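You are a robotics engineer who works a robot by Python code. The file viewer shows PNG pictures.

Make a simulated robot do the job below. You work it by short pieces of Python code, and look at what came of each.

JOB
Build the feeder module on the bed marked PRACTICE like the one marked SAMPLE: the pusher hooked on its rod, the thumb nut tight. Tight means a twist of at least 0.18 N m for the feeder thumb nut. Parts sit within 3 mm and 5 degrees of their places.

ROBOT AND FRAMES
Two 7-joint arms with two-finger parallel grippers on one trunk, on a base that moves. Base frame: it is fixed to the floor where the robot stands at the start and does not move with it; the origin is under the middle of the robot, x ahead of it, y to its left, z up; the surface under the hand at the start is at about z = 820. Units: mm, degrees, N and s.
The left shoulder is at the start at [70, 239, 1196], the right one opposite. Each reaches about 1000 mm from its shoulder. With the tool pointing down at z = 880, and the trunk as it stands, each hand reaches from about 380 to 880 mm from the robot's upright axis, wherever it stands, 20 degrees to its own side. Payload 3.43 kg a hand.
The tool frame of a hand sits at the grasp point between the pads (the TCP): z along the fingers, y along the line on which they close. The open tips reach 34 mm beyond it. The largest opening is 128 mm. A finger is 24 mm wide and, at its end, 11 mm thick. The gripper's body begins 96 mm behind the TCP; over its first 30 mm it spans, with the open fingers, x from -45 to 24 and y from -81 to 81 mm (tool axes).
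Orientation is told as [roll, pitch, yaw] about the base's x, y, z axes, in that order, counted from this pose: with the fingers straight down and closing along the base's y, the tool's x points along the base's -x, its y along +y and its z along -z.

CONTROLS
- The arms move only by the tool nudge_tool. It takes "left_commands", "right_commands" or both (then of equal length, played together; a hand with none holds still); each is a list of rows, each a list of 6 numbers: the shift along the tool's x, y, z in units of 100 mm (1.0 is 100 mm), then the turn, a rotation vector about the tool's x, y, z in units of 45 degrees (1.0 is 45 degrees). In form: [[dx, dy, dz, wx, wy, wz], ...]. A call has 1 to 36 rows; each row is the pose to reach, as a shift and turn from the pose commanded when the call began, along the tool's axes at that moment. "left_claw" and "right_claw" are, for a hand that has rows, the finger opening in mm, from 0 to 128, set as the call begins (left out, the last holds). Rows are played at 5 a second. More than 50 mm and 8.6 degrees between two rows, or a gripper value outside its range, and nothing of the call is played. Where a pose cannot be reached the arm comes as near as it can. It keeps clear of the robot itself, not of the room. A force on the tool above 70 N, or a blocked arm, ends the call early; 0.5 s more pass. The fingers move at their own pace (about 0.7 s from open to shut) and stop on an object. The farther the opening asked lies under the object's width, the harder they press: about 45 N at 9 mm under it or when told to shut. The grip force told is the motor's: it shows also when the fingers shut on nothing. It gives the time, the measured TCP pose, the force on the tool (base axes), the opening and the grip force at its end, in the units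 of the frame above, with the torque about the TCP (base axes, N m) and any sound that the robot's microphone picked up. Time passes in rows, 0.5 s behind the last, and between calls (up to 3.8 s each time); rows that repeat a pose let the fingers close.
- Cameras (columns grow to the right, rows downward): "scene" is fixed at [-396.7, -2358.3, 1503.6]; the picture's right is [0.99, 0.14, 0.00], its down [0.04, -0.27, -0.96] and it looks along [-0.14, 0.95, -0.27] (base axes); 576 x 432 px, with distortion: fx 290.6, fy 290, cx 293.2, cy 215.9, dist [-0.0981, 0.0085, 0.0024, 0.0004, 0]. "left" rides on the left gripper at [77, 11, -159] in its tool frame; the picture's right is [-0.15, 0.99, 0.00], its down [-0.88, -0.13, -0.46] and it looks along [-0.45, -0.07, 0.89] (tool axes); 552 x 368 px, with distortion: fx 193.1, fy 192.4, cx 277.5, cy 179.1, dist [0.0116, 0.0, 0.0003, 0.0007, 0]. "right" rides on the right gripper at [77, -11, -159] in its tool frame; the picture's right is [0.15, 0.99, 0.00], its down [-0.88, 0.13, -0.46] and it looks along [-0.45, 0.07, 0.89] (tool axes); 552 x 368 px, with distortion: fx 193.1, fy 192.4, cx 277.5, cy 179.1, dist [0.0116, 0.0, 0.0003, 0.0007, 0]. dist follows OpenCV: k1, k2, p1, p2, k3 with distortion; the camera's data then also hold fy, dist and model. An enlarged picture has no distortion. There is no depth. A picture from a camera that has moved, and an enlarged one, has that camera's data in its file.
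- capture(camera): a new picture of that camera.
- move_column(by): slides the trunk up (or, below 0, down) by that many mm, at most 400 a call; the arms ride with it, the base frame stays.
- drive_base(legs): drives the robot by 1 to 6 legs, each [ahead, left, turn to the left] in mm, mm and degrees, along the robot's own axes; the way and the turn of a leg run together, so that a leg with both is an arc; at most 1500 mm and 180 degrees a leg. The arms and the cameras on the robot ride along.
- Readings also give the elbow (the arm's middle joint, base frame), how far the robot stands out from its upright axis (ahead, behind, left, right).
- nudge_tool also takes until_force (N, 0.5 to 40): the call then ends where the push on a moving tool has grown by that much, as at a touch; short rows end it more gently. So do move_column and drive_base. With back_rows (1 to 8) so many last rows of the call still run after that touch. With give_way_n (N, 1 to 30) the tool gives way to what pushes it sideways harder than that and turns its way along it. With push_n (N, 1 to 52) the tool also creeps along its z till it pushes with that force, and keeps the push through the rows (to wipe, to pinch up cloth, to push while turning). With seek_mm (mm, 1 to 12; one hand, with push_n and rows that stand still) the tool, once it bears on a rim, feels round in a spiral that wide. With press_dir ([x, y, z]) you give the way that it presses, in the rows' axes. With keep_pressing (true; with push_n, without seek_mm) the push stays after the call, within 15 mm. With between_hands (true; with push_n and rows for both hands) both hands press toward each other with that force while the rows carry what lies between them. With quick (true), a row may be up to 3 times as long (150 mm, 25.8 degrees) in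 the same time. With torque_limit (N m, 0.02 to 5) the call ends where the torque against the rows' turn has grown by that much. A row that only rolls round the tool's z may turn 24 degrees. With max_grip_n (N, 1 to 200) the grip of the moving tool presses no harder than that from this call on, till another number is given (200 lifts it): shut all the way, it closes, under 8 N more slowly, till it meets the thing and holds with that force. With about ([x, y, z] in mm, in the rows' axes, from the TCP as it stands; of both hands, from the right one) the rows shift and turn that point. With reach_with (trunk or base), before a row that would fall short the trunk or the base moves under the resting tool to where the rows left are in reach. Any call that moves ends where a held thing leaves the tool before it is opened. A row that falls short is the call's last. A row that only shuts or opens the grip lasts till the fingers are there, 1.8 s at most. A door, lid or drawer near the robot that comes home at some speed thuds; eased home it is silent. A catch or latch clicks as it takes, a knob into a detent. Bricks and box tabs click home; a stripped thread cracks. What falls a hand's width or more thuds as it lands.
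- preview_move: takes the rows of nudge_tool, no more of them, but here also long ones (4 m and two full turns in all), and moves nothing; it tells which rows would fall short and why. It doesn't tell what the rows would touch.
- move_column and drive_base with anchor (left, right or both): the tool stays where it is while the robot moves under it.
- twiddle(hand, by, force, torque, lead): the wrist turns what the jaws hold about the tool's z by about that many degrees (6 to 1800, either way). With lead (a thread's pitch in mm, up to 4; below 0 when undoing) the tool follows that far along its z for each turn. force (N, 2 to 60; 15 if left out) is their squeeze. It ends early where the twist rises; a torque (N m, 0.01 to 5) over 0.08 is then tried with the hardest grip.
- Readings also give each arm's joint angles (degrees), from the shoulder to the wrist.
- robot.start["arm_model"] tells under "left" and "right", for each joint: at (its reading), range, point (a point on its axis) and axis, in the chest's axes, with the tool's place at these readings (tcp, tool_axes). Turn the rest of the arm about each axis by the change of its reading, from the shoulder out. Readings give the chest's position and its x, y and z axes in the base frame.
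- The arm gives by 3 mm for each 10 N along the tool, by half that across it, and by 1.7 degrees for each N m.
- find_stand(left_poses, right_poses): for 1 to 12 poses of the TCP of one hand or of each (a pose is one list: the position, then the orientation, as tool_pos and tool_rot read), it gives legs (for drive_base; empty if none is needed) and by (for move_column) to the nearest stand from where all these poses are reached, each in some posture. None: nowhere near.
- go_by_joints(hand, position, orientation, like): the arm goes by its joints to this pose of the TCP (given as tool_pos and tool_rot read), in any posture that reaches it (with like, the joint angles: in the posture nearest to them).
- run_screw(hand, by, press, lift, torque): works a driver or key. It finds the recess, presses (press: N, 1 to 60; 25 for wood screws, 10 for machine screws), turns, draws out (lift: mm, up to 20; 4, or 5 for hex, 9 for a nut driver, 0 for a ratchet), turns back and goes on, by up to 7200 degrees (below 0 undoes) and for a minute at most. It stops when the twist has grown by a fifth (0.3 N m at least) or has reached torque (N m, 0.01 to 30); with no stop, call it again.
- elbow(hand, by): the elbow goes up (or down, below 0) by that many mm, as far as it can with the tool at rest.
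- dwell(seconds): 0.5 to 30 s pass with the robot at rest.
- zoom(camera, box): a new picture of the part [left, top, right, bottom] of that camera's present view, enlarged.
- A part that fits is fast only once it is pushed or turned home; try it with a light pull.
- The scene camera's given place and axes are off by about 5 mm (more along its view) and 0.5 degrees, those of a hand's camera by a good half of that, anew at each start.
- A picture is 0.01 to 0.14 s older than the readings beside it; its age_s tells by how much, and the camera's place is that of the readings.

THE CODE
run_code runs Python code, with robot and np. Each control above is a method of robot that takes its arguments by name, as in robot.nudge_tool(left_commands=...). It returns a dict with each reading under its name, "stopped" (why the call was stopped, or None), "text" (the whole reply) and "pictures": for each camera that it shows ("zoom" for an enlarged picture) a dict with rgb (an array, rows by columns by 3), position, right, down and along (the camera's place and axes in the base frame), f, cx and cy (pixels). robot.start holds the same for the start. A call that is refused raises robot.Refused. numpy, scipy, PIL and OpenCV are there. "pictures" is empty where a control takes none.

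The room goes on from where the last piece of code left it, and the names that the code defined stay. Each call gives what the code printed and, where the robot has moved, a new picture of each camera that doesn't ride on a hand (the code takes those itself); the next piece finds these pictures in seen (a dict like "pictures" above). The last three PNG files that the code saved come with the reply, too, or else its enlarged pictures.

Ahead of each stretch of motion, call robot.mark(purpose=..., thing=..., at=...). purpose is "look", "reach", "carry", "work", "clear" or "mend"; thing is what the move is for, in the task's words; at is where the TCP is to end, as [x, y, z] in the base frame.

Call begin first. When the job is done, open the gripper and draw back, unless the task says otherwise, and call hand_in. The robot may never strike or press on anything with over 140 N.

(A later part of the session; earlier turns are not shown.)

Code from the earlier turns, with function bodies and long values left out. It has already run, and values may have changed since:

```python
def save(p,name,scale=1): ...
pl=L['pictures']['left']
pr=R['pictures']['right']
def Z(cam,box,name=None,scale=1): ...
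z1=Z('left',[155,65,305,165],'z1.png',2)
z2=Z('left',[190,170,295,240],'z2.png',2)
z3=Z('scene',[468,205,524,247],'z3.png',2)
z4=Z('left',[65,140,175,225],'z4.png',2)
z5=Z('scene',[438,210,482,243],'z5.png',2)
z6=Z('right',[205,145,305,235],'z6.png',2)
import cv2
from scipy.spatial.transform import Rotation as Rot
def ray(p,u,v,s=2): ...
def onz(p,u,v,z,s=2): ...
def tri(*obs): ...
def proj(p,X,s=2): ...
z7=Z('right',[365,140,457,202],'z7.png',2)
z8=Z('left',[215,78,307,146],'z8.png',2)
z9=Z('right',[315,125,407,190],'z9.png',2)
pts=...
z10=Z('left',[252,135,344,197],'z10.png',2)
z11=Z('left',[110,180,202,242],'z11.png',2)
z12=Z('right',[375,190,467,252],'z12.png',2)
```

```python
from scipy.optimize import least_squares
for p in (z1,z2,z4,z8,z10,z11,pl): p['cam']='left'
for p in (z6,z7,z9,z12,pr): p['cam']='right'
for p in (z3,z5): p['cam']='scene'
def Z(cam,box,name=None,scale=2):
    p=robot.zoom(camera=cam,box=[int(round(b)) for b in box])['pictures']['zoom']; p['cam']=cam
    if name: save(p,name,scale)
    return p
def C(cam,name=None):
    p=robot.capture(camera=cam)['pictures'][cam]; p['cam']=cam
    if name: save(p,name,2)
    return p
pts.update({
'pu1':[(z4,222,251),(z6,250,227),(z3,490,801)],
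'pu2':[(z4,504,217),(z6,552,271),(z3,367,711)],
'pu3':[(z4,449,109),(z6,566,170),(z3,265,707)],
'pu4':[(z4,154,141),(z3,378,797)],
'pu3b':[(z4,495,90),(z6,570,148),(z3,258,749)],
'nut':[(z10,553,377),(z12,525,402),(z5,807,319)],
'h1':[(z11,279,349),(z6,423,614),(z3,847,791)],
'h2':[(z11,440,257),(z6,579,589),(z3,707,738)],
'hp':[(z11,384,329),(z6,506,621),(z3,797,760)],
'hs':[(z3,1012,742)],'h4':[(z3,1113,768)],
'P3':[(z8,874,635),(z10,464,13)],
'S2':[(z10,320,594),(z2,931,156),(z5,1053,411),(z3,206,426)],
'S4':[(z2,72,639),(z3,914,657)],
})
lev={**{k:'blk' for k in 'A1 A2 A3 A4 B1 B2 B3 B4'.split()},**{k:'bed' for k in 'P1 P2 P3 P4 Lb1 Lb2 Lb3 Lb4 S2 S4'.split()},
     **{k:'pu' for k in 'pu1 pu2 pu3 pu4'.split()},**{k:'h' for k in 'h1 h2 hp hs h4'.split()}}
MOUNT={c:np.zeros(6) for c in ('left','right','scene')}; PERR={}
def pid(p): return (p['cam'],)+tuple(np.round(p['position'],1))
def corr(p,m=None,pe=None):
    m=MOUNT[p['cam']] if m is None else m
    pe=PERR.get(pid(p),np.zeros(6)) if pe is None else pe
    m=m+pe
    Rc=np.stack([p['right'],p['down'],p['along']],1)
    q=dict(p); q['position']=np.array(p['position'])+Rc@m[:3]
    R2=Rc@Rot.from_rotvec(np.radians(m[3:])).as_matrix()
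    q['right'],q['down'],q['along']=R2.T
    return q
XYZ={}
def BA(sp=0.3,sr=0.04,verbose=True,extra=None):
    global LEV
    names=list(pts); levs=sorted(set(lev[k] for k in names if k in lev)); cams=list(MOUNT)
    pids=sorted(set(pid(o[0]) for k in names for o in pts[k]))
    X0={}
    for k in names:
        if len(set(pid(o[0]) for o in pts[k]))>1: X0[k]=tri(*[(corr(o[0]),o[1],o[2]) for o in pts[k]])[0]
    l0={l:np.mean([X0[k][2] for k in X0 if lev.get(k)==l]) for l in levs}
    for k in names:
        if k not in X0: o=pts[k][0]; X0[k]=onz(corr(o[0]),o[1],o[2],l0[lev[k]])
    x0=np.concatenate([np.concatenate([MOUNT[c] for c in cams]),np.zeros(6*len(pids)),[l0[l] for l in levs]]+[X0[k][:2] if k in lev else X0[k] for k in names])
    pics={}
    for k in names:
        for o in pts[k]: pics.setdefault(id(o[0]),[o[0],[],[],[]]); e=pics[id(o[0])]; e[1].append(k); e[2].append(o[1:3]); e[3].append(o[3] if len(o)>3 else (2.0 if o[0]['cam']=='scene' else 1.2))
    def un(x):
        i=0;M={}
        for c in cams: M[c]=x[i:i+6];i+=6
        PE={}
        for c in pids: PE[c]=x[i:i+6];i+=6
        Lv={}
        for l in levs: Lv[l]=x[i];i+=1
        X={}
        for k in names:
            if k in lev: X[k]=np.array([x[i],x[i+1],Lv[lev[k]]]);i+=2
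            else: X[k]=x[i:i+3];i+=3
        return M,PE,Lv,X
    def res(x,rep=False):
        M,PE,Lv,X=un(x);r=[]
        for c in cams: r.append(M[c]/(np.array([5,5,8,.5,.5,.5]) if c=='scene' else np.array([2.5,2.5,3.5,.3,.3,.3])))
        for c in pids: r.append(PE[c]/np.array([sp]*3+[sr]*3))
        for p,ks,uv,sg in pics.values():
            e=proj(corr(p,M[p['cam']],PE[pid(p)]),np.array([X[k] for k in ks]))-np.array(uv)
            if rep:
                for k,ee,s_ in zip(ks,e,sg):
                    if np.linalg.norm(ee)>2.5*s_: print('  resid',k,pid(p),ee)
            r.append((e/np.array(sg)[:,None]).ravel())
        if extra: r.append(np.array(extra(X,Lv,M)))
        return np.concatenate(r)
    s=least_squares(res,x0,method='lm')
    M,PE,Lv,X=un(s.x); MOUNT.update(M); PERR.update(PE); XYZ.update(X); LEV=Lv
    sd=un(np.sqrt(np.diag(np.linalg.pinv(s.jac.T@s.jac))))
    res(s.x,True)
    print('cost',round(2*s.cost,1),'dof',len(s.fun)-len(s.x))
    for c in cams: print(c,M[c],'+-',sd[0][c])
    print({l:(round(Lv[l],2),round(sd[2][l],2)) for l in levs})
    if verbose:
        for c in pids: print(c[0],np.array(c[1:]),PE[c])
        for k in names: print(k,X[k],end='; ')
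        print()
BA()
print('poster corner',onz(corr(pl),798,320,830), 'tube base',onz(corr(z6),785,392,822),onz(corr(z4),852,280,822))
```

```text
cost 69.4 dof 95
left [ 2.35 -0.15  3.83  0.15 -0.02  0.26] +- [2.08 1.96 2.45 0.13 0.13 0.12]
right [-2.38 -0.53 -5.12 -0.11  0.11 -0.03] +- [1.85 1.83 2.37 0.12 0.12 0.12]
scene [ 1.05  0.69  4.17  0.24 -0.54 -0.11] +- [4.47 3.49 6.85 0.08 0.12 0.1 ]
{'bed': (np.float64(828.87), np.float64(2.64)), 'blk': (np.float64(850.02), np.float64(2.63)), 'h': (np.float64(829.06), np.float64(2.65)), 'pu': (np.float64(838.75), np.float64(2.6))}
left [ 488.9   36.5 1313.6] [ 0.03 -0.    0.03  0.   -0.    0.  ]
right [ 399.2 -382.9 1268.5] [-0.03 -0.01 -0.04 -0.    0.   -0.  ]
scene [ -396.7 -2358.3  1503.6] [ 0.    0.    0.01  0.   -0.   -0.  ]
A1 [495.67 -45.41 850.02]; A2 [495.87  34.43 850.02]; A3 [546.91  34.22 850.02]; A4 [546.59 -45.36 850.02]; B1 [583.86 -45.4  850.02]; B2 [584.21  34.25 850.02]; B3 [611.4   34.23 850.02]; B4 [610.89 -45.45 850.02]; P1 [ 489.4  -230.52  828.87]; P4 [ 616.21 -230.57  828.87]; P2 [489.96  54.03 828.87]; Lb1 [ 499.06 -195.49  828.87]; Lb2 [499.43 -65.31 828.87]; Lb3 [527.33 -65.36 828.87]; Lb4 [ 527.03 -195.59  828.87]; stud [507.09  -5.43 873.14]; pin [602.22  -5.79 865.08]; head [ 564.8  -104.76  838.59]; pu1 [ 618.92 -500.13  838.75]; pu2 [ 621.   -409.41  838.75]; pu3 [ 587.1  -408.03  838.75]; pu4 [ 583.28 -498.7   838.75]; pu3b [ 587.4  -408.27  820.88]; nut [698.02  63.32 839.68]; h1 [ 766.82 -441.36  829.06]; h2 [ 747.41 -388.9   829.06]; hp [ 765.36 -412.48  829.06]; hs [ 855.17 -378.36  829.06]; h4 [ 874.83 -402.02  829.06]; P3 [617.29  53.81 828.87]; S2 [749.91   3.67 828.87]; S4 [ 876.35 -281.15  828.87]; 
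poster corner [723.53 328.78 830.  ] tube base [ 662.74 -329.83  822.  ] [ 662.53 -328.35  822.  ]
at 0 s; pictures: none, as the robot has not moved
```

```python
R0=np.diag([-1.,1,-1])
def RM(yaw,roll=0,pitch=0): return Rot.from_euler('xyz',[roll,pitch,yaw],degrees=True).as_matrix()@R0
# commanded state: x,y,z,yaw,roll,pitch
CMD={'left':np.array([566.3,25.3,1155.1,0,0,0]),'right':np.array([475.6,-372.3,1109.3,0,0,0])}
def full(w): return np.array(list(w)+[0]*(6-len(w)),float)
def path(start,wps,step=35,dang=7.5,n=None,rnd=25,ease=True):
    P=np.array([full(start)]+[full(w) for w in wps])
    cost=lambda a,b:max(np.linalg.norm(b[:3]-a[:3])/step,np.linalg.norm(b[3:]-a[3:])/dang,1e-6)
    D=[P[0]]
    for i in range(1,len(P)-1):
        la=np.linalg.norm(P[i,:3]-P[i-1,:3]);lb=np.linalg.norm(P[i+1,:3]-P[i,:3])
        a=P[i]+(P[i-1]-P[i])*min(.45,rnd/max(la,1e-6)); b=P[i]+(P[i+1]-P[i])*min(.45,rnd/max(lb,1e-6))
        for t in np.linspace(0,1,9): D.append((1-t)**2*a+2*t*(1-t)*P[i]+t*t*b)
    D.append(P[-1]);D=np.array(D)
    s=np.concatenate([[0],np.cumsum([cost(a,b) for a,b in zip(D[:-1],D[1:])])])
    if n is None: n=max(1,int(np.ceil(s[-1]+(1.5 if ease and s[-1]>1 else 0))))
    w=np.ones(n)
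    if ease and n>=4: w[0]=w[-1]=.45; w[1]=w[-2]=.8
    t=np.cumsum(w)/w.sum()*s[-1]
    return np.stack([np.interp(t,s,D[:,j]) for j in range(6)],1)
def rows(h,poses,start=None):
    c=CMD[h] if start is None else start; Rc=RM(*c[3:]);out=[]
    for q in poses:
        q=full(q)
        out.append([float(v) for v in np.concatenate([Rc.T@(q[:3]-c[:3])/100,np.degrees(Rot.from_matrix(Rc.T@RM(*q[3:])).as_rotvec())/45])])
    return out
def show(r,h):
    print('t',r['t'],'stopped',r['stopped'])
    for k in ('tool_pos','tool_rot','force','ft_torque','grip_width','gripper_force','joint angles','elbow'):
        if h+'_'+k in r: print('  ',h,k,r[h+'_'+k])
    for l in r['text'].split('\n'):
        if not l.startswith(('left_','right_','t:','trunk','robot x','stands','chest axes')): print('  ',l)
def go(h,wps,claw=None,hold=0,step=35,dang=7.5,n=None,rnd=25,ease=True,**kw):
    ps=list(path(CMD[h],wps,step,dang,n,rnd,ease)); ps+= [ps[-1]]*hold
    a={h+'_commands':rows(h,ps)}
    if claw is not None: a[h+'_claw']=claw
    r=robot.nudge_tool(**a,**kw)
    CMD[h]=ps[-1].copy()
    if r['stopped']: print('!! stopped; CMD must be resynced')
    show(r,h); return r
def prev(h,wps,**k):
    ps=path(CMD[h],wps,step=120,dang=30,ease=False,rnd=1)
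    r=robot.preview_move(**{h+'_commands':rows(h,ps)}); print(len(ps),r['text']); return r
prev('right',[[603,-454,930,-92],[603,-454,858,-92],[603,-454,1000,-92],[565,-75,1000,90],[565,-75,866,90]])
prev('right',[[603,-454,930,88],[603,-454,858,88],[603,-454,1000,88],[565,-75,1000,-90],[565,-75,866,-90]])
prev('right',[[565,-75,1000,90],[800,-399,1000,200.8],[800,-399,858,200.8],[800,-399,1000,200.8],[565,-6,1000,0],[565,-6,886,0]])
prev('right',[[800,-399,1000,-159.2],[800,-399,858,-159.2],[800,-399,1000,-159.2],[565,-6,1000,0],[565,-6,886,0]])
prev('right',[[800,-399,1000,20.8],[800,-399,858,20.8],[800,-399,1000,20.8],[565,-6,1000,180],[565,-6,886,180]])
prev('left',[[580,210,990,0],[698,63,930,0],[698,63,862,0],[698,63,960,0],[507,-5,960,0],[507,-5,896,0]]);
```

```text
13 right hand would fall short: row 11, 12, 13 (row 11: joint 1, 2 at its end (1 is at the shoulder); short by 42.0 mm and 19.0 degrees; the last pose is in reach with the trunk moved by 50.0 mm; with reach_with the robot looks for a place from which the rows are in reach)
12 right hand would fall short: row 10, 11, 12 (row 10: joint 1, 2 at its end (1 is at the shoulder); short by 35.0 mm and 16.0 degrees; the last pose is in reach with the trunk moved by 50.0 mm; with reach_with the robot looks for a place from which the rows are in reach)
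17 right hand would fall short: row 3, 4, 5, 6, 7, 8, 9, 10, 11, 12, 13, 14, 15, 16, 17 (row 3: joint 1, 2 at its end (1 is at the shoulder); short by 70.0 mm and 19.0 degrees; the last pose is in reach with the trunk moved by 50.0 mm; with reach_with the robot looks for a place from which the rows are in reach)
14 right hand would fall short: row 5, 6, 7, 8, 9, 10, 11, 12, 13, 14 (row 5: joint 1, 2 at its end (1 is at the shoulder); short by 32.0 mm and 14.0 degrees; the last pose is in reach with the trunk moved by 50.0 mm; with reach_with the robot looks for a place from which the rows are in reach)
12 right hand would fall short: row 3, 4, 5, 6, 7, 8, 9, 10, 11, 12 (row 3: joint 1, 2 at its end (1 is at the shoulder); short by 56.0 mm and 3.0 degrees; the last pose is in reach with the trunk moved by 50.0 mm; with reach_with the robot looks for a place from which the rows are in reach)
8 every row is in reach
at 0 s; pictures: scene
```

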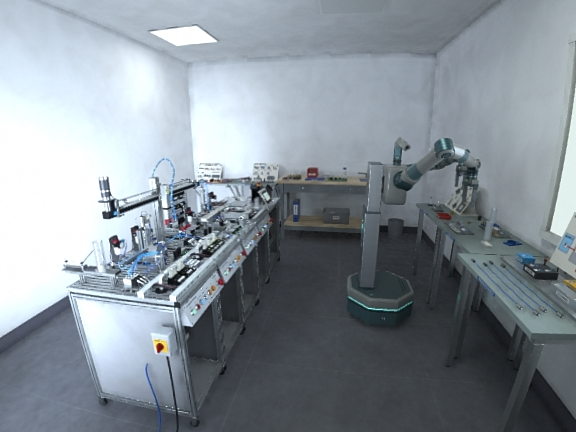

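```python
AM=robot.start['arm_model']; CH=np.array(robot.start['chest position']); CA=np.array(robot.start['chest axes']).T
def FK(h,q,ch=None,allp=False):
    m=AM[h];R=np.eye(3);t=np.zeros(3);P=[]
    for i in range(7):
        a=np.array(m['axis'][i]);a/=np.linalg.norm(a);p=np.array(m['point'][i])
        P.append(R@p+t)
        Ri=cv2.Rodrigues(a*np.radians(q[i]-m['at'][i]))[0]
        t=t+R@(p-Ri@p);R=R@Ri
    c=CH if ch is None else ch
    pos=c+CA@(R@np.array(m['tcp'])+t);Rt=CA@R@np.array(m['tool_axes']).T
    if allp: return pos,Rt,np.array([c+CA@p for p in P])
    return pos,Rt
def IK(h,w,q0,ch=None,reg=0.01):
    w=full(w);Rt=RM(*w[3:]);rg=np.array(AM[h]['range'])
    def f(q):
        p,R=FK(h,q,ch);return np.concatenate([p-w[:3],300*cv2.Rodrigues(Rt.T@R)[0].ravel(),reg*(q-q0)])
    s=least_squares(f,np.clip(q0,rg[:,0]+3.1,rg[:,1]-3.1),bounds=(rg[:,0]+3,rg[:,1]-3))
    return s.x,round(float(np.linalg.norm(s.fun[:6])),1)
qr=np.array(robot.start['right_joint angles']);ql=np.array(robot.start['left_joint angles'])
qm=np.array([95,25,70,90,75,100,100.])
print(FK('right',[101.7,17.3,75.4,94.6,77,106.8,99.4]))
for nm,q0 in (('mirror',qm),('mirror wristflip',np.array([95,25,70,90,-105,-100,-80.])),('now',qr)):
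    print(nm)
    for w in ([603,-454,940,0],[603,-454,858,0],[565,-75,930,0],[565,-75,866,0],[800,-399,930,0],[800,-399,858,0],[565,-6,886,0],[662,-329,930,0],[565,-6,1000,0]):
        q,e=IK('right',w,q0); print(w,np.round(q),e,np.round(FK('right',q,allp=True)[2][3]))
print(robot.find_stand(right_poses=[[603,-454,858,0,0,-92],[565,-75,866,0,0,90],[800,-399,858,0,0,-159],[565,-6,886,0,0,0]]))
```

```text
(array([ 361.01, -684.33, 1113.82]), array([[-0.83,  0.56,  0.04],
       [ 0.56,  0.82,  0.11],
       [ 0.03,  0.12, -0.99]]))
mirror
[603, -454, 940, 0] [ 84. -18.  83.  94.  96.  95. 105.] 0.0 [ 485. -138. 1151.]
[603, -454, 858, 0] [ 76. -18.  85.  92. 103.  91. 107.] 0.0 [ 476. -141. 1097.]
[565, -75, 930, 0] [113. -20. 144.  79.  60.  74. 141.] 180.9 [ 458. -111. 1327.]
[565, -75, 866, 0] [105. -20. 144.  75.  62.  70. 142.] 176.6 [ 472. -111. 1272.]
[800, -399, 930, 0] [ 87.  -4.  87.  36.  94.  89. 147.] 0.0 [ 499. -245. 1173.]
[800, -399, 858, 0] [ 82.  -2.  89.  32.  95.  84. 150.] 0.0 [ 495. -259. 1134.]
[565, -6, 886, 0] [ 94. -20. 144.  36.  51.  87. 169.] 204.4 [ 480. -111. 1196.]
[662, -329, 930, 0] [113. -20. 133.  88.  64.  58. 128.] 0.0 [ 458. -116. 1331.]
[565, -6, 1000, 0] [106. -20. 144.  39.  50.  97. 169.] 210.8 [ 471. -111. 1281.]
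mirror wristflip
[603, -454, 940, 0] [ 81. -18.  80.  94. -82. -97. -75.] 0.0 [ 484. -140. 1137.]
[603, -454, 858, 0] [ 76. -18.  85.  92. -77. -91. -73.] 0.0 [ 476. -140. 1097.]
[565, -75, 930, 0] [ 113.  -20.  144.   79. -120.  -74.  -39.] 181.0 [ 458. -111. 1327.]
[565, -75, 866, 0] [ 105.  -20.  144.   75. -118.  -70.  -38.] 176.6 [ 472. -111. 1272.]
[800, -399, 930, 0] [ 86.  -4.  84.  36. -83. -90. -32.] 0.0 [ 499. -246. 1169.]
[800, -399, 858, 0] [ 81.  -2.  85.  32. -82. -85. -30.] 0.0 [ 494. -259. 1130.]
[565, -6, 886, 0] [  83.  -20.  144.    5. -141. -100.   17.] 178.4 [ 473. -111. 1120.]
[662, -329, 930, 0] [ 113.  -20.  133.   88. -116.  -58.  -52.] 0.0 [ 458. -116. 1331.]
[565, -6, 1000, 0] [  95.  -20.  144.    5. -137. -110.   18.] 183.2 [ 480. -111. 1200.]
now
[603, -454, 940, 0] [-51. 136.  20.  94. 121. -52.  22.] 0.0 [ 335. -530. 1368.]
[603, -454, 858, 0] [-60. 139.  17.  92. 122. -42.  21.] 0.0 [ 370. -515. 1332.]
[565, -75, 930, 0] [-63. 144.  54. 119. 100. -53.  74.] 102.6 [ 401. -470. 1342.]
[565, -75, 866, 0] [-63. 144.  47. 121.  95. -45.  75.] 129.0 [ 401. -473. 1338.]
[800, -399, 930, 0] [-63. 144.  33.  73. 126. -53.  16.] 83.4 [ 400. -477. 1332.]
[800, -399, 858, 0] [-63. 144.  26.  79. 127. -43.  18.] 113.1 [ 399. -480. 1329.]
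[565, -6, 886, 0] [-63. 144.  52. 122.  96. -45.  78.] 168.8 [ 401. -471. 1341.]
[662, -329, 930, 0] [-63. 144.  38.  89. 116. -57.  35.] 4.3 [ 401. -475. 1334.]
[565, -6, 1000, 0] [-63. 144.  65. 119. 104. -59.  77.] 132.9 [ 400. -468. 1347.]
{'stopped': None, 'text': 'legs: [[150.0, 0.0, 0.0]]\nby: 0.0', 'legs': [[150.0, 0.0, 0.0]], 'by': 0.0, 'pictures': {}}
at 0 s; pictures: scene
```

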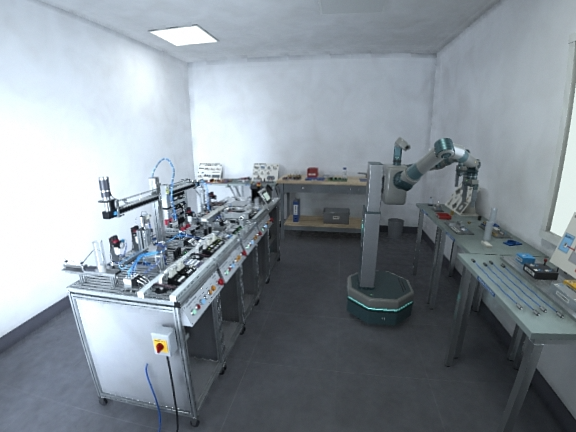

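```python
print(FK('right',ql))
for nm,q0 in (('mirror',np.array([95,30,-70,90,-80,105,-100.])),('mirror wristflip',np.array([95,30,-70,90,100,-105,80.])),('elbowup',np.array([135,35,-135,90,120,-60,60.]))):
    print(nm)
    for w in ([603,-454,940,0],[603,-454,858,0],[565,-75,930,0],[565,-75,866,0],[800,-399,930,0],[800,-399,858,0],[565,-6,886,0],[662,-329,930,0],[565,-6,1000,0],[565,-6,1000,30]):
        q,e=IK('right',w,q0); print(w,np.round(q),e,np.round(FK('right',q,allp=True)[2][3]))
for ps in ([[603,-454,858,0,0,-92],[565,-75,866,0,0,90]],[[800,-399,858,0,0,-159]],[[800,-399,858,0,0,21]],[[565,-6,886,0,0,0]]):
    print(robot.find_stand(right_poses=ps)['text'])
```

```text
(array([ 561.48,  -26.38, 1155.46]), array([[-1., -0.,  0.],
       [-0.,  1., -0.],
       [-0., -0., -1.]]))
mirror
[603, -454, 940, 0] [  82.   62.  -82.   94.  -94.   92. -148.] 0.0 [ 299. -602. 1168.]
[603, -454, 858, 0] [  75.   61.  -83.   92.  -98.   84. -149.] 0.0 [ 300. -598. 1135.]
[565, -75, 930, 0] [  79.   25.  -79.  105.  -98.   98. -102.] 0.0 [ 464. -395. 1122.]
[565, -75, 866, 0] [  74.   25.  -83.  103. -104.   94. -103.] 0.0 [ 456. -395. 1089.]
[800, -399, 930, 0] [  88.   30.  -91.   40.  -90.   87. -169.] 6.0 [ 457. -425. 1181.]
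[800, -399, 858, 0] [  83.   29.  -93.   39.  -90.   81. -169.] 9.8 [ 457. -421. 1145.]
[565, -6, 886, 0] [  78.   17.  -85.   99. -101.   93.  -99.] 0.0 [ 481. -333. 1111.]
[662, -329, 930, 0] [  81.   46.  -80.   88.  -96.   93. -139.] 0.0 [ 388. -526. 1151.]
[565, -6, 1000, 0] [ 89.  17. -83.  99. -89.  97. -97.] 0.0 [ 489. -333. 1194.]
[565, -6, 1000, 30] [  87.   17.  -80.   99.  -91.  100. -127.] 0.0 [ 490. -331. 1180.]
mirror wristflip
[603, -454, 940, 0] [ 77.  61. -73.  94.  84. -95.  31.] 0.0 [ 299. -600. 1149.]
[603, -454, 858, 0] [ 66.  60. -70.  92.  78. -89.  30.] 0.0 [ 296. -594. 1105.]
[565, -75, 930, 0] [ 78.  25. -78. 105.  81. -99.  78.] 0.0 [ 464. -394. 1118.]
[565, -75, 866, 0] [ 72.  25. -80. 103.  75. -96.  76.] 0.0 [ 453. -393. 1076.]
[800, -399, 930, 0] [ 86.  28. -83.  36.  84. -90.   8.] 0.0 [ 462. -413. 1170.]
[800, -399, 858, 0] [ 81.  26. -83.  32.  83. -84.   6.] 0.0 [ 464. -399. 1133.]
[565, -6, 886, 0] [ 77.  17. -83.  99.  78. -95.  81.] 0.0 [ 479. -333. 1102.]
[662, -329, 930, 0] [ 80.  46. -78.  88.  83. -94.  41.] 0.0 [ 387. -525. 1144.]
[565, -6, 1000, 0] [ 90.  17. -83.  99.  91. -97.  83.] 0.0 [ 489. -333. 1195.]
[565, -6, 1000, 30] [ 88.  17. -81.  99.  90. -98.  53.] 0.0 [ 490. -332. 1187.]
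elbowup
[603, -454, 940, 0] [ 118.   55. -136.   94.  105.  -67.   29.] 0.0 [ 313. -579. 1298.]
[603, -454, 858, 0] [ 109.   54. -136.   92.  102.  -60.   30.] 0.0 [ 333. -573. 1259.]
[565, -75, 930, 0] [ 113.   18. -128.  105.  107.  -57.   75.] 0.0 [ 460. -344. 1342.]
[565, -75, 866, 0] [ 104.   18. -125.  103.   98.  -57.   79.] 0.0 [ 477. -349. 1280.]
[800, -399, 930, 0] [  98.   25. -130.   36.  125.  -76.    4.] 0.0 [ 468. -397. 1231.]
[800, -399, 858, 0] [  91.   23. -130.   32.  125.  -72.    2.] 0.0 [ 474. -385. 1183.]
[565, -6, 886, 0] [ 100.   13. -116.   99.   97.  -66.   82.] 0.0 [ 490. -307. 1257.]
[662, -329, 930, 0] [ 114.   38. -136.   88.  112.  -62.   37.] 0.0 [ 401. -485. 1314.]
[565, -6, 1000, 0] [ 118.   11. -122.   99.  116.  -63.   74.] 0.0 [ 455. -293. 1378.]
[565, -6, 1000, 30] [ 118.   11. -121.   99.  116.  -63.   45.] 0.0 [ 455. -293. 1377.]
legs: []
by: 100.0
legs: [[150.0, 0.0, 0.0]]
by: 0.0
legs: [[150.0, 0.0, 0.0]]
by: 0.0
legs: []
by: 100.0
at 0 s; pictures: scene
```

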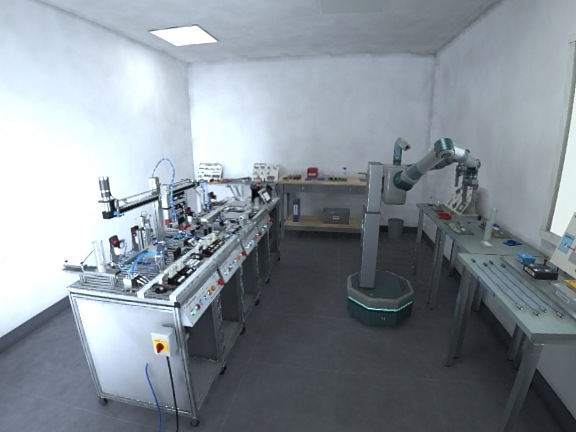

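```python
robot.mark(purpose='clear',thing='bed marked PRACTICE (make room, wait beside it for the thumb nut)',at=[580,200,970])
r=go('left',[[580,200,970,0]],claw=50)
pl2=C('left','l.png')
print(pl2['position'],pl2['right'],pl2['along'])
for zt in (1000,1040):
    qt,e=IK('right',[603,-454,zt,-92],np.array([95,60,-105,94,95,-82,122.]),reg=0.05)
    print(qt,e)
    for t in np.linspace(0,1,9):
        p,R,P=FK('right',qr+(qt-qr)*t,allp=True); print(np.round(p),R[:,2],np.round(P[3]))
```

```text
t 3.0 stopped None
   left tool_pos [577.1, 201.6, 970.2]
   left tool_rot [0.2, 0.1, 0.0]
   left force [0.4, -1.0, -0.4]
   left ft_torque [0.0, 0.04, 0.0]
   left grip_width 49.8
   left gripper_force 0.1
   left joint angles [91.5, 41.4, -90.1, 108.5, -88.7, 90.5, -112.9]
   left elbow [410.5, 499.3, 1204.8]
   left joints allow a turn about the tool's z of: [50.0, -280.0]
   chest position: [3.8, -1.2, 1194.9]
[ 501.3  210.9 1128.3] [0.15 0.99 0.  ] [ 0.45 -0.06 -0.89]
[ 102.9    61.47 -102.2    93.43   96.06  -88.81  123.27] 0.0
[ 470. -370. 1110.] [ 0. -0. -1.] [ 208. -558. 1448.]
[ 456. -468. 1121.] [ 0.08  0.03 -1.  ] [ 129. -602. 1417.]
[ 435. -534. 1100.] [ 0.13  0.1  -0.99] [  77. -636. 1361.]
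[ 427. -564. 1056.] [ 0.15  0.19 -0.97] [  58. -658. 1293.]
[ 441. -560. 1006.] [ 0.13  0.27 -0.95] [  74. -668. 1228.]
[ 473. -532.  968.] [ 0.09  0.32 -0.94] [ 120. -666. 1183.]
[ 516. -495.  952.] [ 0.03  0.3  -0.95] [ 182. -654. 1168.]
[ 561. -464.  962.] [-0.01  0.19 -0.98] [ 247. -631. 1188.]
[ 603. -454. 1000.] [ 0.  0. -1.] [ 298. -601. 1240.]
[ 106.28   60.99 -101.05   92.45   97.95  -92.91  122.93] 0.0
[ 470. -370. 1110.] [ 0. -0. -1.] [ 208. -558. 1448.]
[ 455. -468. 1125.] [ 0.08  0.03 -1.  ] [ 128. -602. 1417.]
[ 434. -534. 1106.] [ 0.13  0.1  -0.99] [  75. -636. 1360.]
[ 426. -564. 1065.] [ 0.15  0.2  -0.97] [  57. -658. 1291.]
[ 441. -559. 1020.] [ 0.13  0.28 -0.95] [  75. -668. 1227.]
[ 475. -531.  987.] [ 0.09  0.33 -0.94] [ 122. -666. 1184.]
[ 519. -494.  977.] [ 0.03  0.31 -0.95] [ 186. -653. 1173.]
[ 563. -465.  994.] [-0.01  0.2  -0.98] [ 250. -630. 1197.]
[ 603. -454. 1040.] [ 0.  0. -1.] [ 298. -599. 1254.]
at 3 s; pictures: scene, l.png
```

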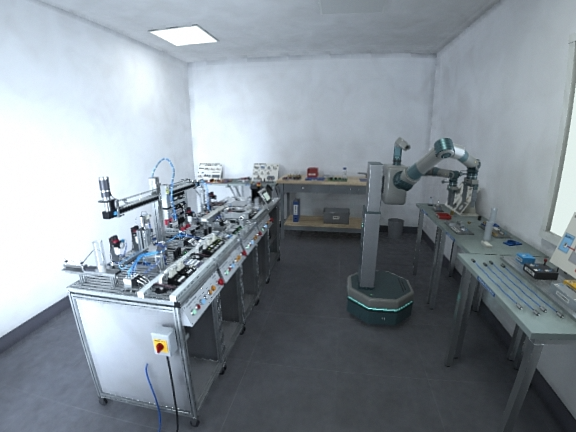

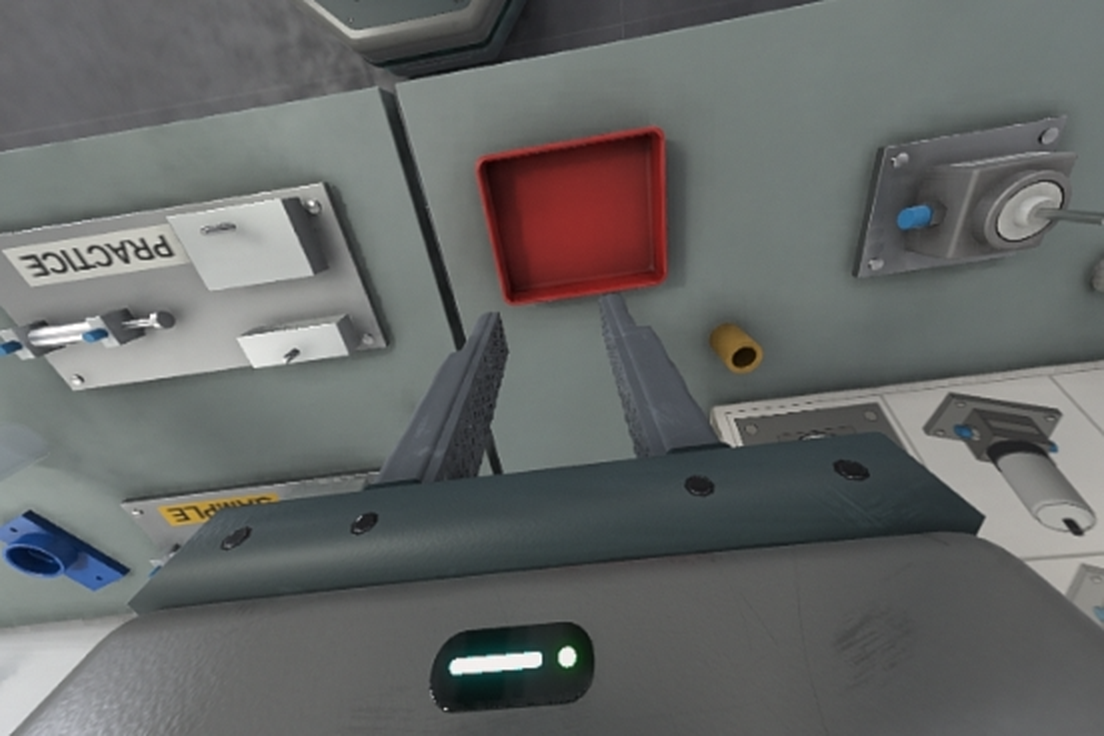

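```python
y1=Z('left',[76,86,172,150],'y1.png')
y2=Z('left',[106,135,198,197],'y2.png')
y3=Z('left',[5,135,97,197],'y3.png')
for p in (y1,y2,y3):
    print({k:tuple(np.round(proj(corr(p),XYZ[k])[0]).tolist()) for k in XYZ if 0<proj(corr(p),XYZ[k])[0,0]<1104 and 0<proj(corr(p),XYZ[k])[0,1]<744})
```

```text
{'A1': (84.0, 251.0), 'A2': (739.0, 139.0), 'A3': (931.0, 583.0), 'A4': (327.0, 677.0), 'P2': (981.0, 46.0), 'Lb2': (105.0, 288.0), 'Lb3': (232.0, 510.0), 'stud': (302.0, 329.0)}
{'A3': (614.0, 16.0), 'B1': (150.0, 391.0), 'B2': (741.0, 305.0), 'B3': (824.0, 496.0), 'B4': (255.0, 574.0), 'pin': (435.0, 527.0), 'P3': (1044.0, 448.0)}
{'P4': (377.0, 709.0), 'Lb4': (138.0, 89.0), 'head': (896.0, 286.0)}
at 3 s; pictures: y1.png, y2.png, y3.png
```

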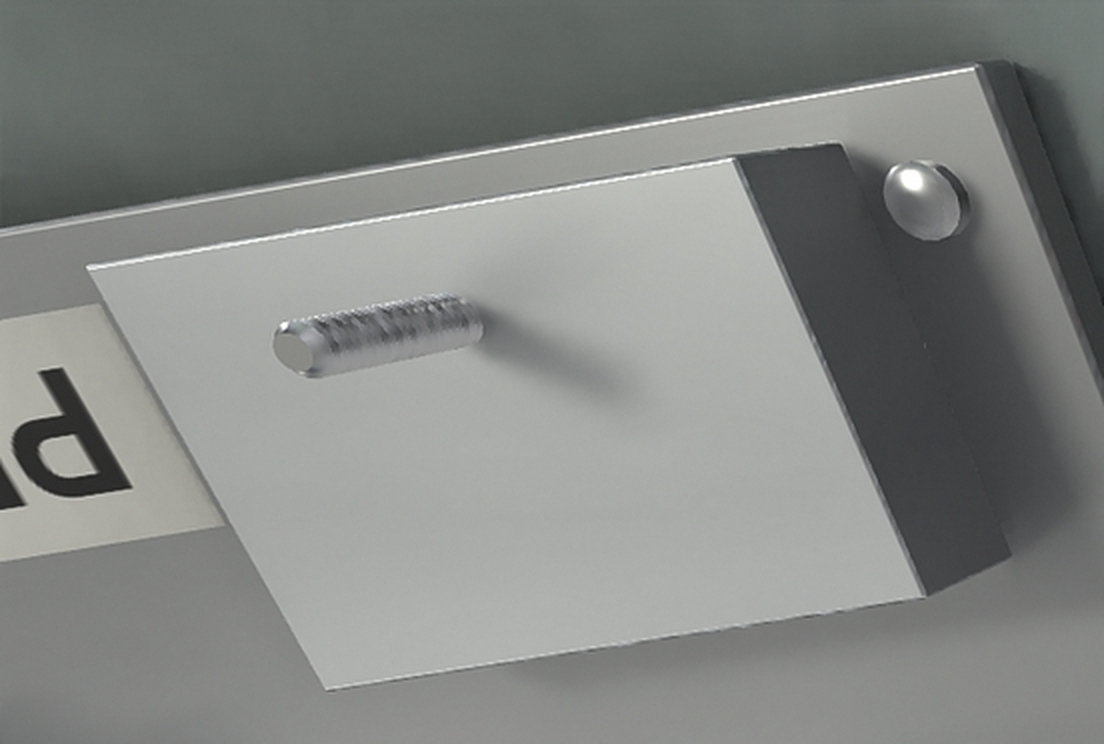

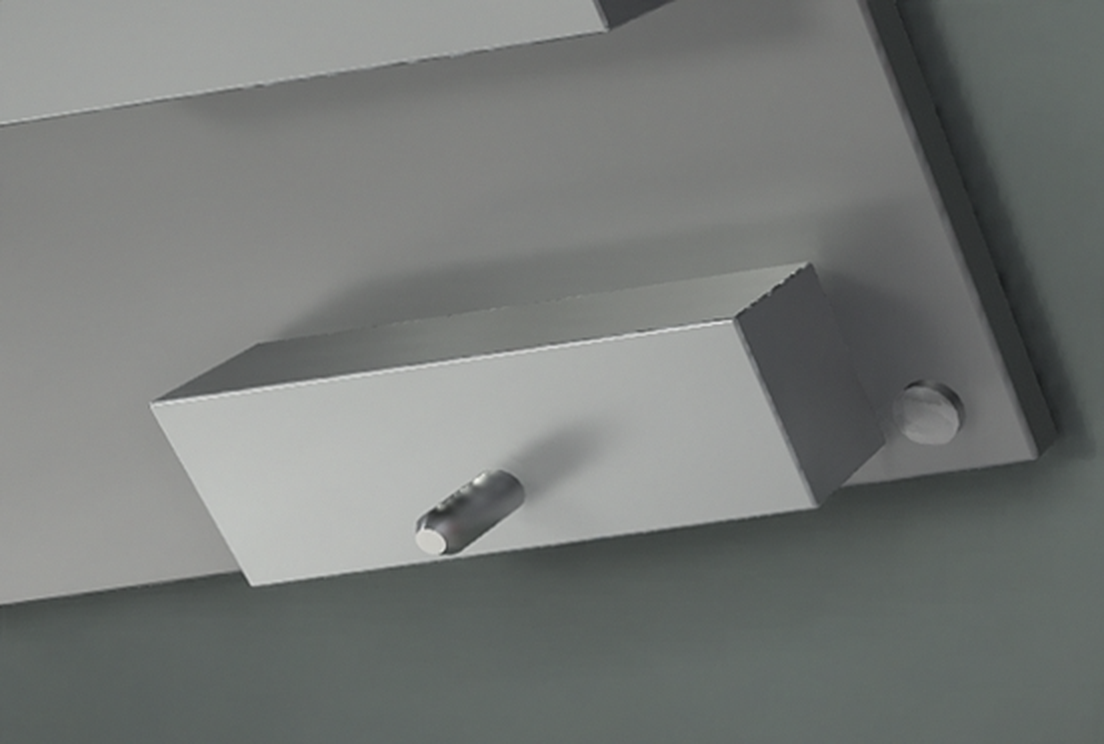

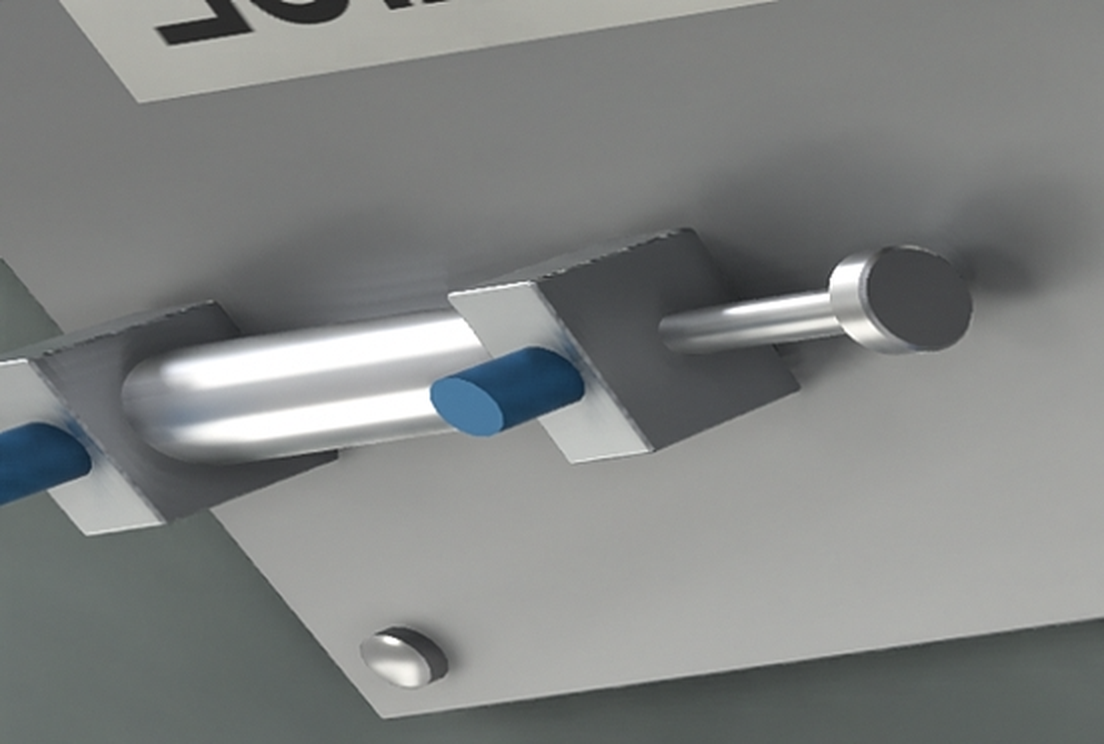

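```python
def add(p,**k):
    for n,v in k.items(): pts.setdefault(n,[]).append((p,)+tuple(v))
add(y1,A1=(85,266),A2=(736,156),A3=(925,597),A4=(328,691),P2=(978,64,2),Lb2=(103,303,3),stud=(293,353))
add(y2,A3=(608,30),B1=(149,403),B2=(736,319),B3=(818,507),B4=(251,587),pin=(431,541),P3=(1038,459,2))
add(y3,P4=(382,719,2),Lb4=(139,103))
robot.mark(purpose='reach',thing='pusher',at=[603,-454,858])
r=robot.go_by_joints(hand='right',position=[603,-454,990],orientation=[0,0,-92],like=[102,61.5,-102,93.5,96,-88,123])
show(r,'right'); CMD['right']=np.array([603,-454,990,-92,0,0.])
pr2=C('right','r.png'); print(pr2['position'])
```

```text
t 10.3 stopped None
   right tool_pos [602.8, -453.3, 989.8]
   right tool_rot [-0.1, 0.0, -92.1]
   right force [0.1, 0.0, -0.2]
   right ft_torque [0.02, 0.03, 0.0]
   right grip_width 128.1
   right gripper_force 0.0
   right joint angles [99.8, 62.4, -98.7, 94.6, 94.5, -89.4, 123.9]
   right elbow [296.6, -603.3, 1227.7]
   chest position: [5.5, -0.5, 1193.6]
[ 594.4 -375.7 1149.2]
at 10 s; pictures: scene, r.png
```

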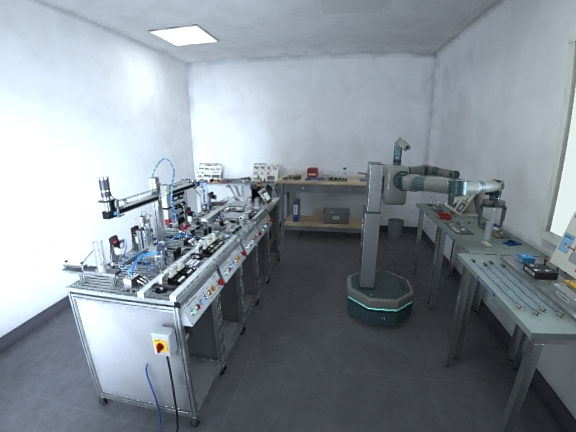

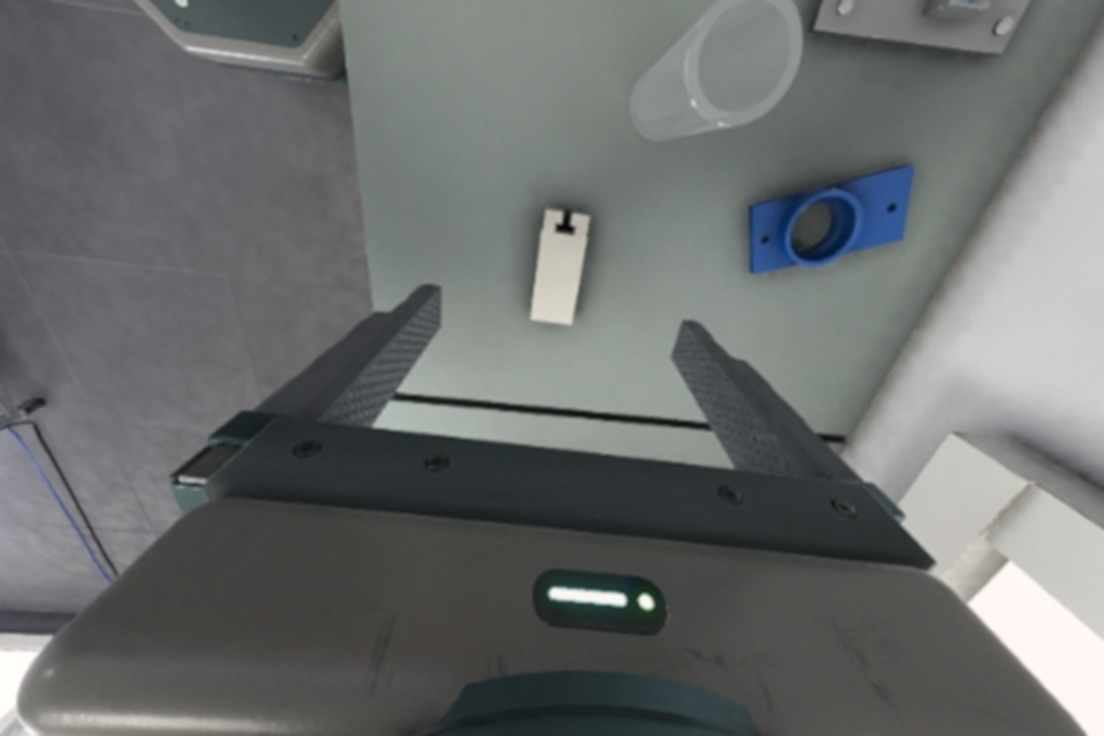

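```python
x1=Z('right',[231,100,331,167],'x1.png')
x2=Z('right',[369,78,463,141],'x2.png')
x3=Z('right',[305,0,415,74],'x3.png')
def pred(p):
    o={}
    for k in XYZ:
        u=proj(corr(p),XYZ[k])[0]
        if 0<u[0]<2*p['rgb'].shape[1] and 0<u[1]<2*p['rgb'].shape[0]: o[k]=(int(round(u[0])),int(round(u[1])))
    print(o)
pred(x1);pred(x2)
```

```text
{'pu1': (592, 702), 'pu2': (690, 105), 'pu3': (449, 66), 'pu4': (369, 671), 'pu3b': (454, 54)}
{'h1': (84, 708), 'h2': (77, 307), 'hp': (145, 503), 'hs': (882, 319), 'h4': (932, 516)}
at 10 s; pictures: x1.png, x2.png, x3.png
```

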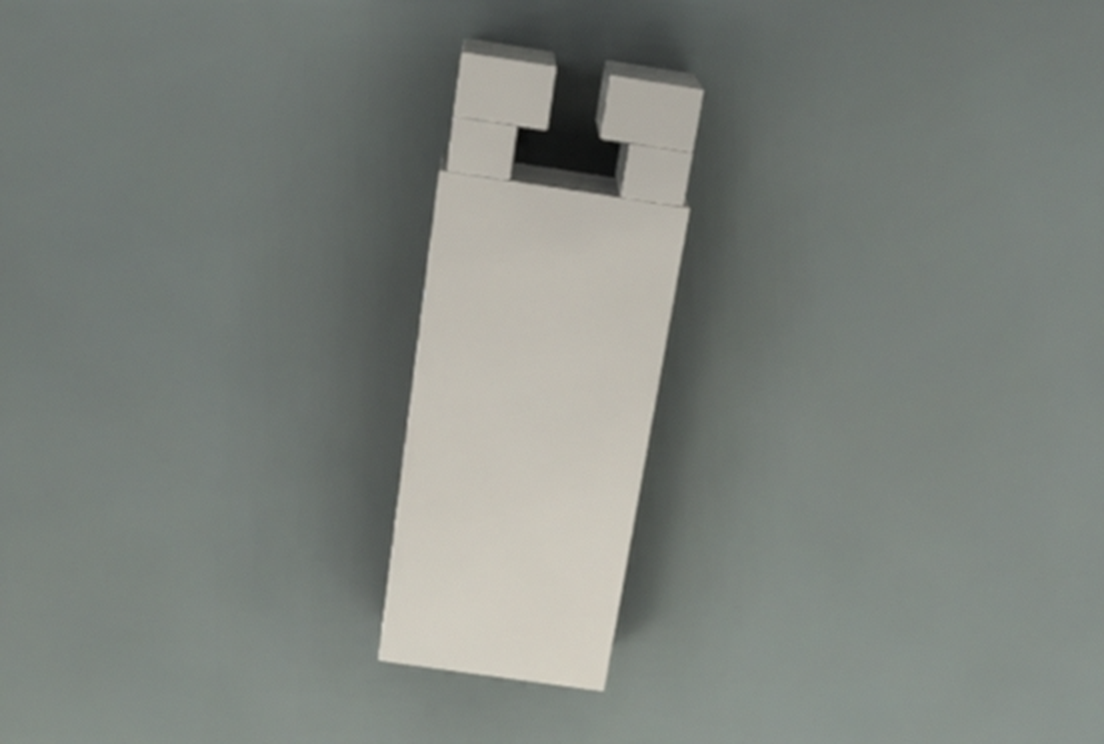

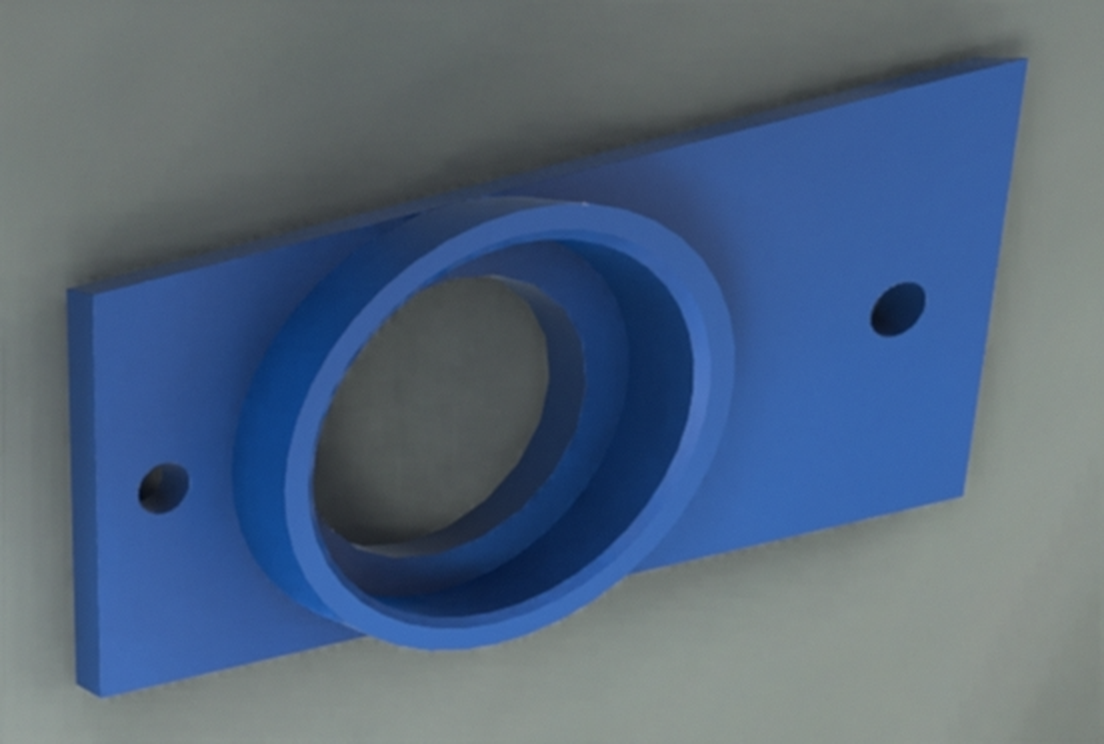

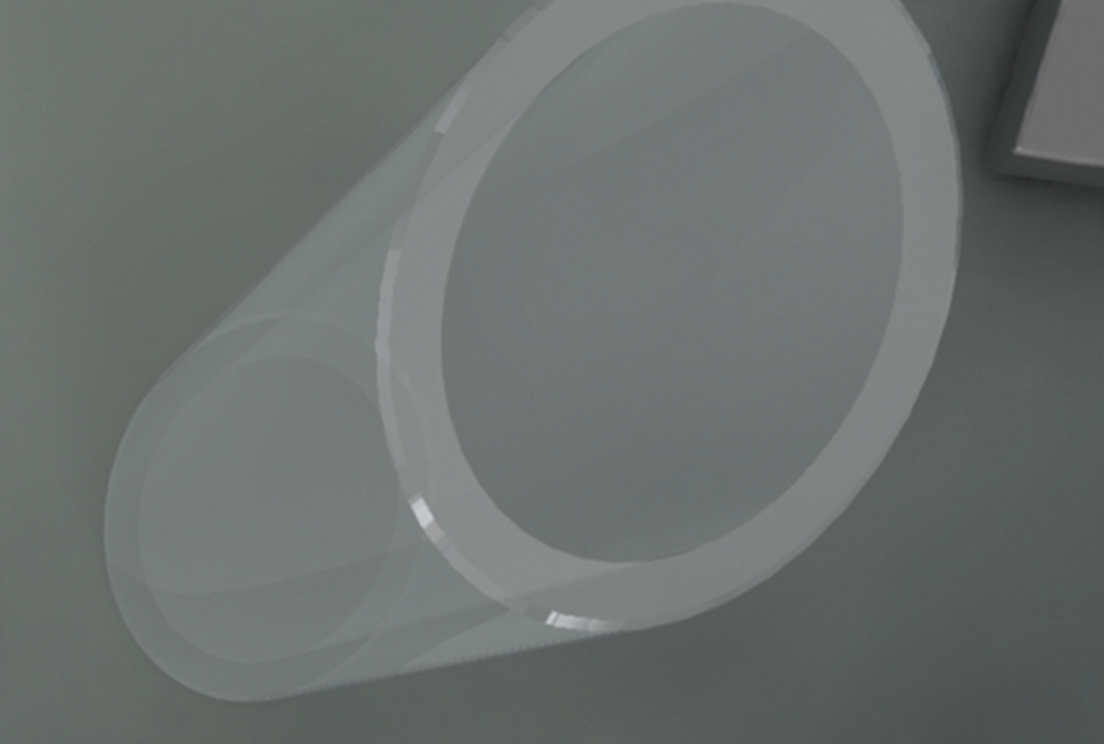

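```python
add(x1,pu1=(605,691),pu2=(703,90),pu3=(460,52),pu4=(378,660),pu3b=(464,40,2),pu5=(439,170),pu6=(690,208),
    s1=(517,126),s2=(511,180),s3=(618,196),s4=(627,144),n1=(557,66),n2=(548,130),n3=(602,139),n4=(609,75))
add(z4,pu5=(396,113),pu6=(456,226),n1=(471,152),n4=(485,176),s2=(414,145),s3=(440,194))
add(z6,pu5=(511,157,2),pu6=(498,266,2))
for k in 'pu5 pu6 s1 s2 s3 s4 n1 n2 n3 n4'.split(): lev[k]='pu'
add(x2,h1=(101,698),h2=(92,294),hp=(164,488.5),hs=(898,309),h4=(964,495),h3=(1027,58)); lev['h3']='h'
pts['h4']=[o for o in pts['h4'] if o[0] is not z3]; add(z3,h4=(1113,768,3))
y4=Z('left',[0,245,92,307],'y4.png'); print(y4['position'])
BA(); pred(y4)
```

```text
[ 501.3  210.7 1128.5]
  resid stud ('right', np.float64(399.2), np.float64(-382.9), np.float64(1268.5)) [0.06 3.32]
cost 113.6 dof 163
left [ 2.71  0.68  6.18  0.04 -0.16  0.36] +- [1.19 1.46 2.06 0.08 0.07 0.1 ]
right [-1.48  1.64 -3.66 -0.05 -0.06  0.07] +- [0.7  1.13 1.97 0.09 0.09 0.1 ]
scene [ 0.19 -1.32  9.54  0.2  -0.4  -0.06] +- [3.6  3.11 4.28 0.07 0.1  0.09]
{'bed': (np.float64(828.85), np.float64(2.25)), 'blk': (np.float64(849.85), np.float64(2.24)), 'h': (np.float64(829.37), np.float64(2.24)), 'pu': (np.float64(838.88), np.float64(2.22))}
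left [ 488.9   36.5 1313.6] [-0.08  0.22  0.31 -0.02  0.    0.  ]
left [ 501.3  210.9 1128.3] [ 0.12 -0.21 -0.27  0.02 -0.01  0.  ]
right [ 399.2 -382.9 1268.5] [-0.01  0.04 -0.14 -0.    0.01 -0.  ]
right [ 594.4 -375.7 1149.2] [-0.01 -0.02  0.12 -0.   -0.01  0.  ]
scene [ -396.7 -2358.3  1503.6] [ 0.   -0.    0.01  0.   -0.   -0.  ]
A1 [498.5  -45.77 849.85]; A2 [498.94  33.73 849.85]; A3 [549.71  33.12 849.85]; A4 [549.4  -45.91 849.85]; B1 [586.46 -46.17 849.85]; B2 [587.05  33.12 849.85]; B3 [614.    32.95 849.85]; B4 [613.47 -46.5  849.85]; P1 [ 491.83 -230.58  828.85]; P4 [ 618.45 -230.93  828.85]; P2 [493.21  53.19 828.85]; Lb1 [ 501.56 -195.65  828.85]; Lb2 [502.26 -65.85 828.85]; Lb3 [530.08 -65.98 828.85]; Lb4 [ 529.46 -196.    828.85]; stud [510.26  -6.37 873.52]; pin [604.89  -6.79 864.95]; head [ 567.35 -105.37  838.58]; pu1 [ 620.61 -500.19  838.88]; pu2 [ 622.81 -409.57  838.88]; pu3 [ 588.82 -408.23  838.88]; pu4 [ 584.68 -498.76  838.88]; pu3b [ 589.1  -408.39  821.1 ]; nut [700.7   61.84 839.41]; h1 [ 768.29 -442.16  829.37]; h2 [ 748.84 -389.77  829.37]; hp [ 767.   -413.06  829.37]; hs [ 856.04 -380.04  829.37]; h4 [ 876.98 -401.93  829.37]; P3 [620.02  52.52 828.85]; S2 [752.33   2.19 828.85]; S4 [ 878.12 -282.63  828.85]; pu5 [ 587.39 -424.12  838.88]; pu6 [ 623.34 -425.54  838.88]; s1 [ 597.65 -417.08  838.88]; s2 [ 597.61 -424.36  838.88]; s3 [ 612.97 -424.94  838.88]; s4 [ 613.29 -417.8   838.88]; n1 [ 602.26 -408.65  838.88]; n2 [ 602.03 -417.14  838.88]; n3 [ 609.71 -417.51  838.88]; n4 [ 609.66 -408.96  838.88]; h3 [ 857.5  -349.79  829.37]; 
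{'h2': (134, 153), 'hp': (95, 238), 'hs': (592, 528), 'h4': (563, 604), 'h3': (736, 517)}
at 10 s; pictures: y4.png
```

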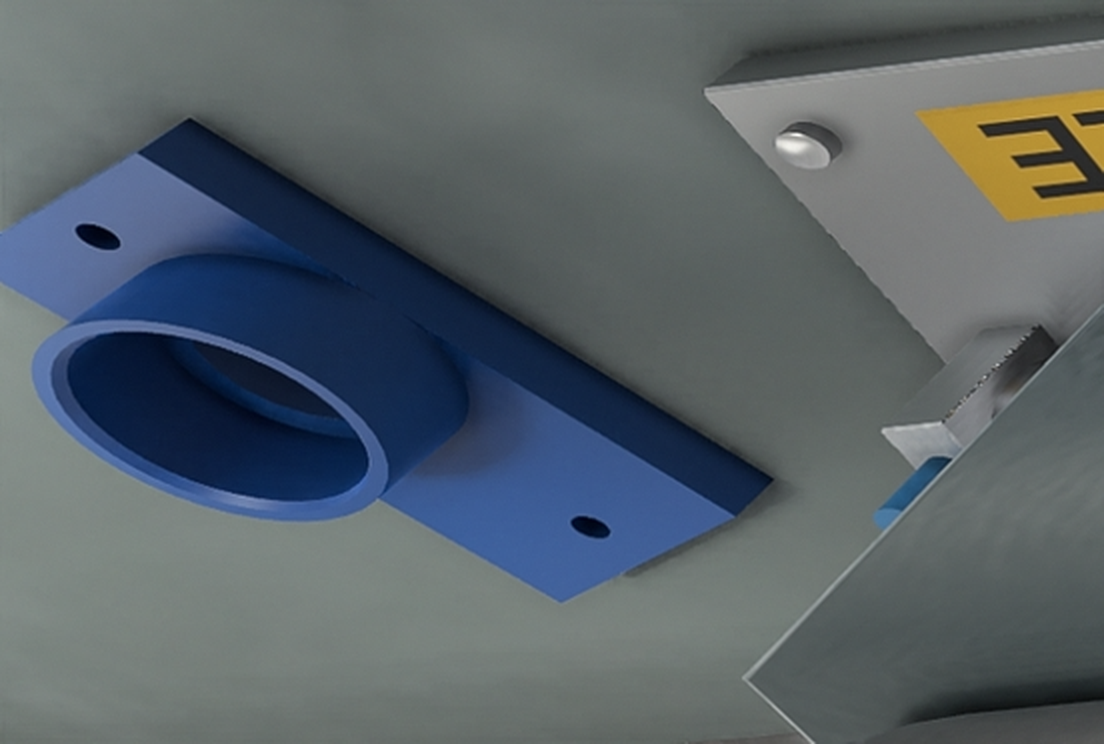

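```python
add(y4,h2=(137,153),hp=(98,237),hs=(590,527),h4=(561,603),h3=(735,517))
f1=Z('right',[165,130,257,192],'f1.png')
f2=Z('right',[305,145,397,207],'f2.png')
f3=Z('left',[228,135,328,202],'f3.png')
```

```text
at 10 s; pictures: f1.png, f2.png, f3.png
```

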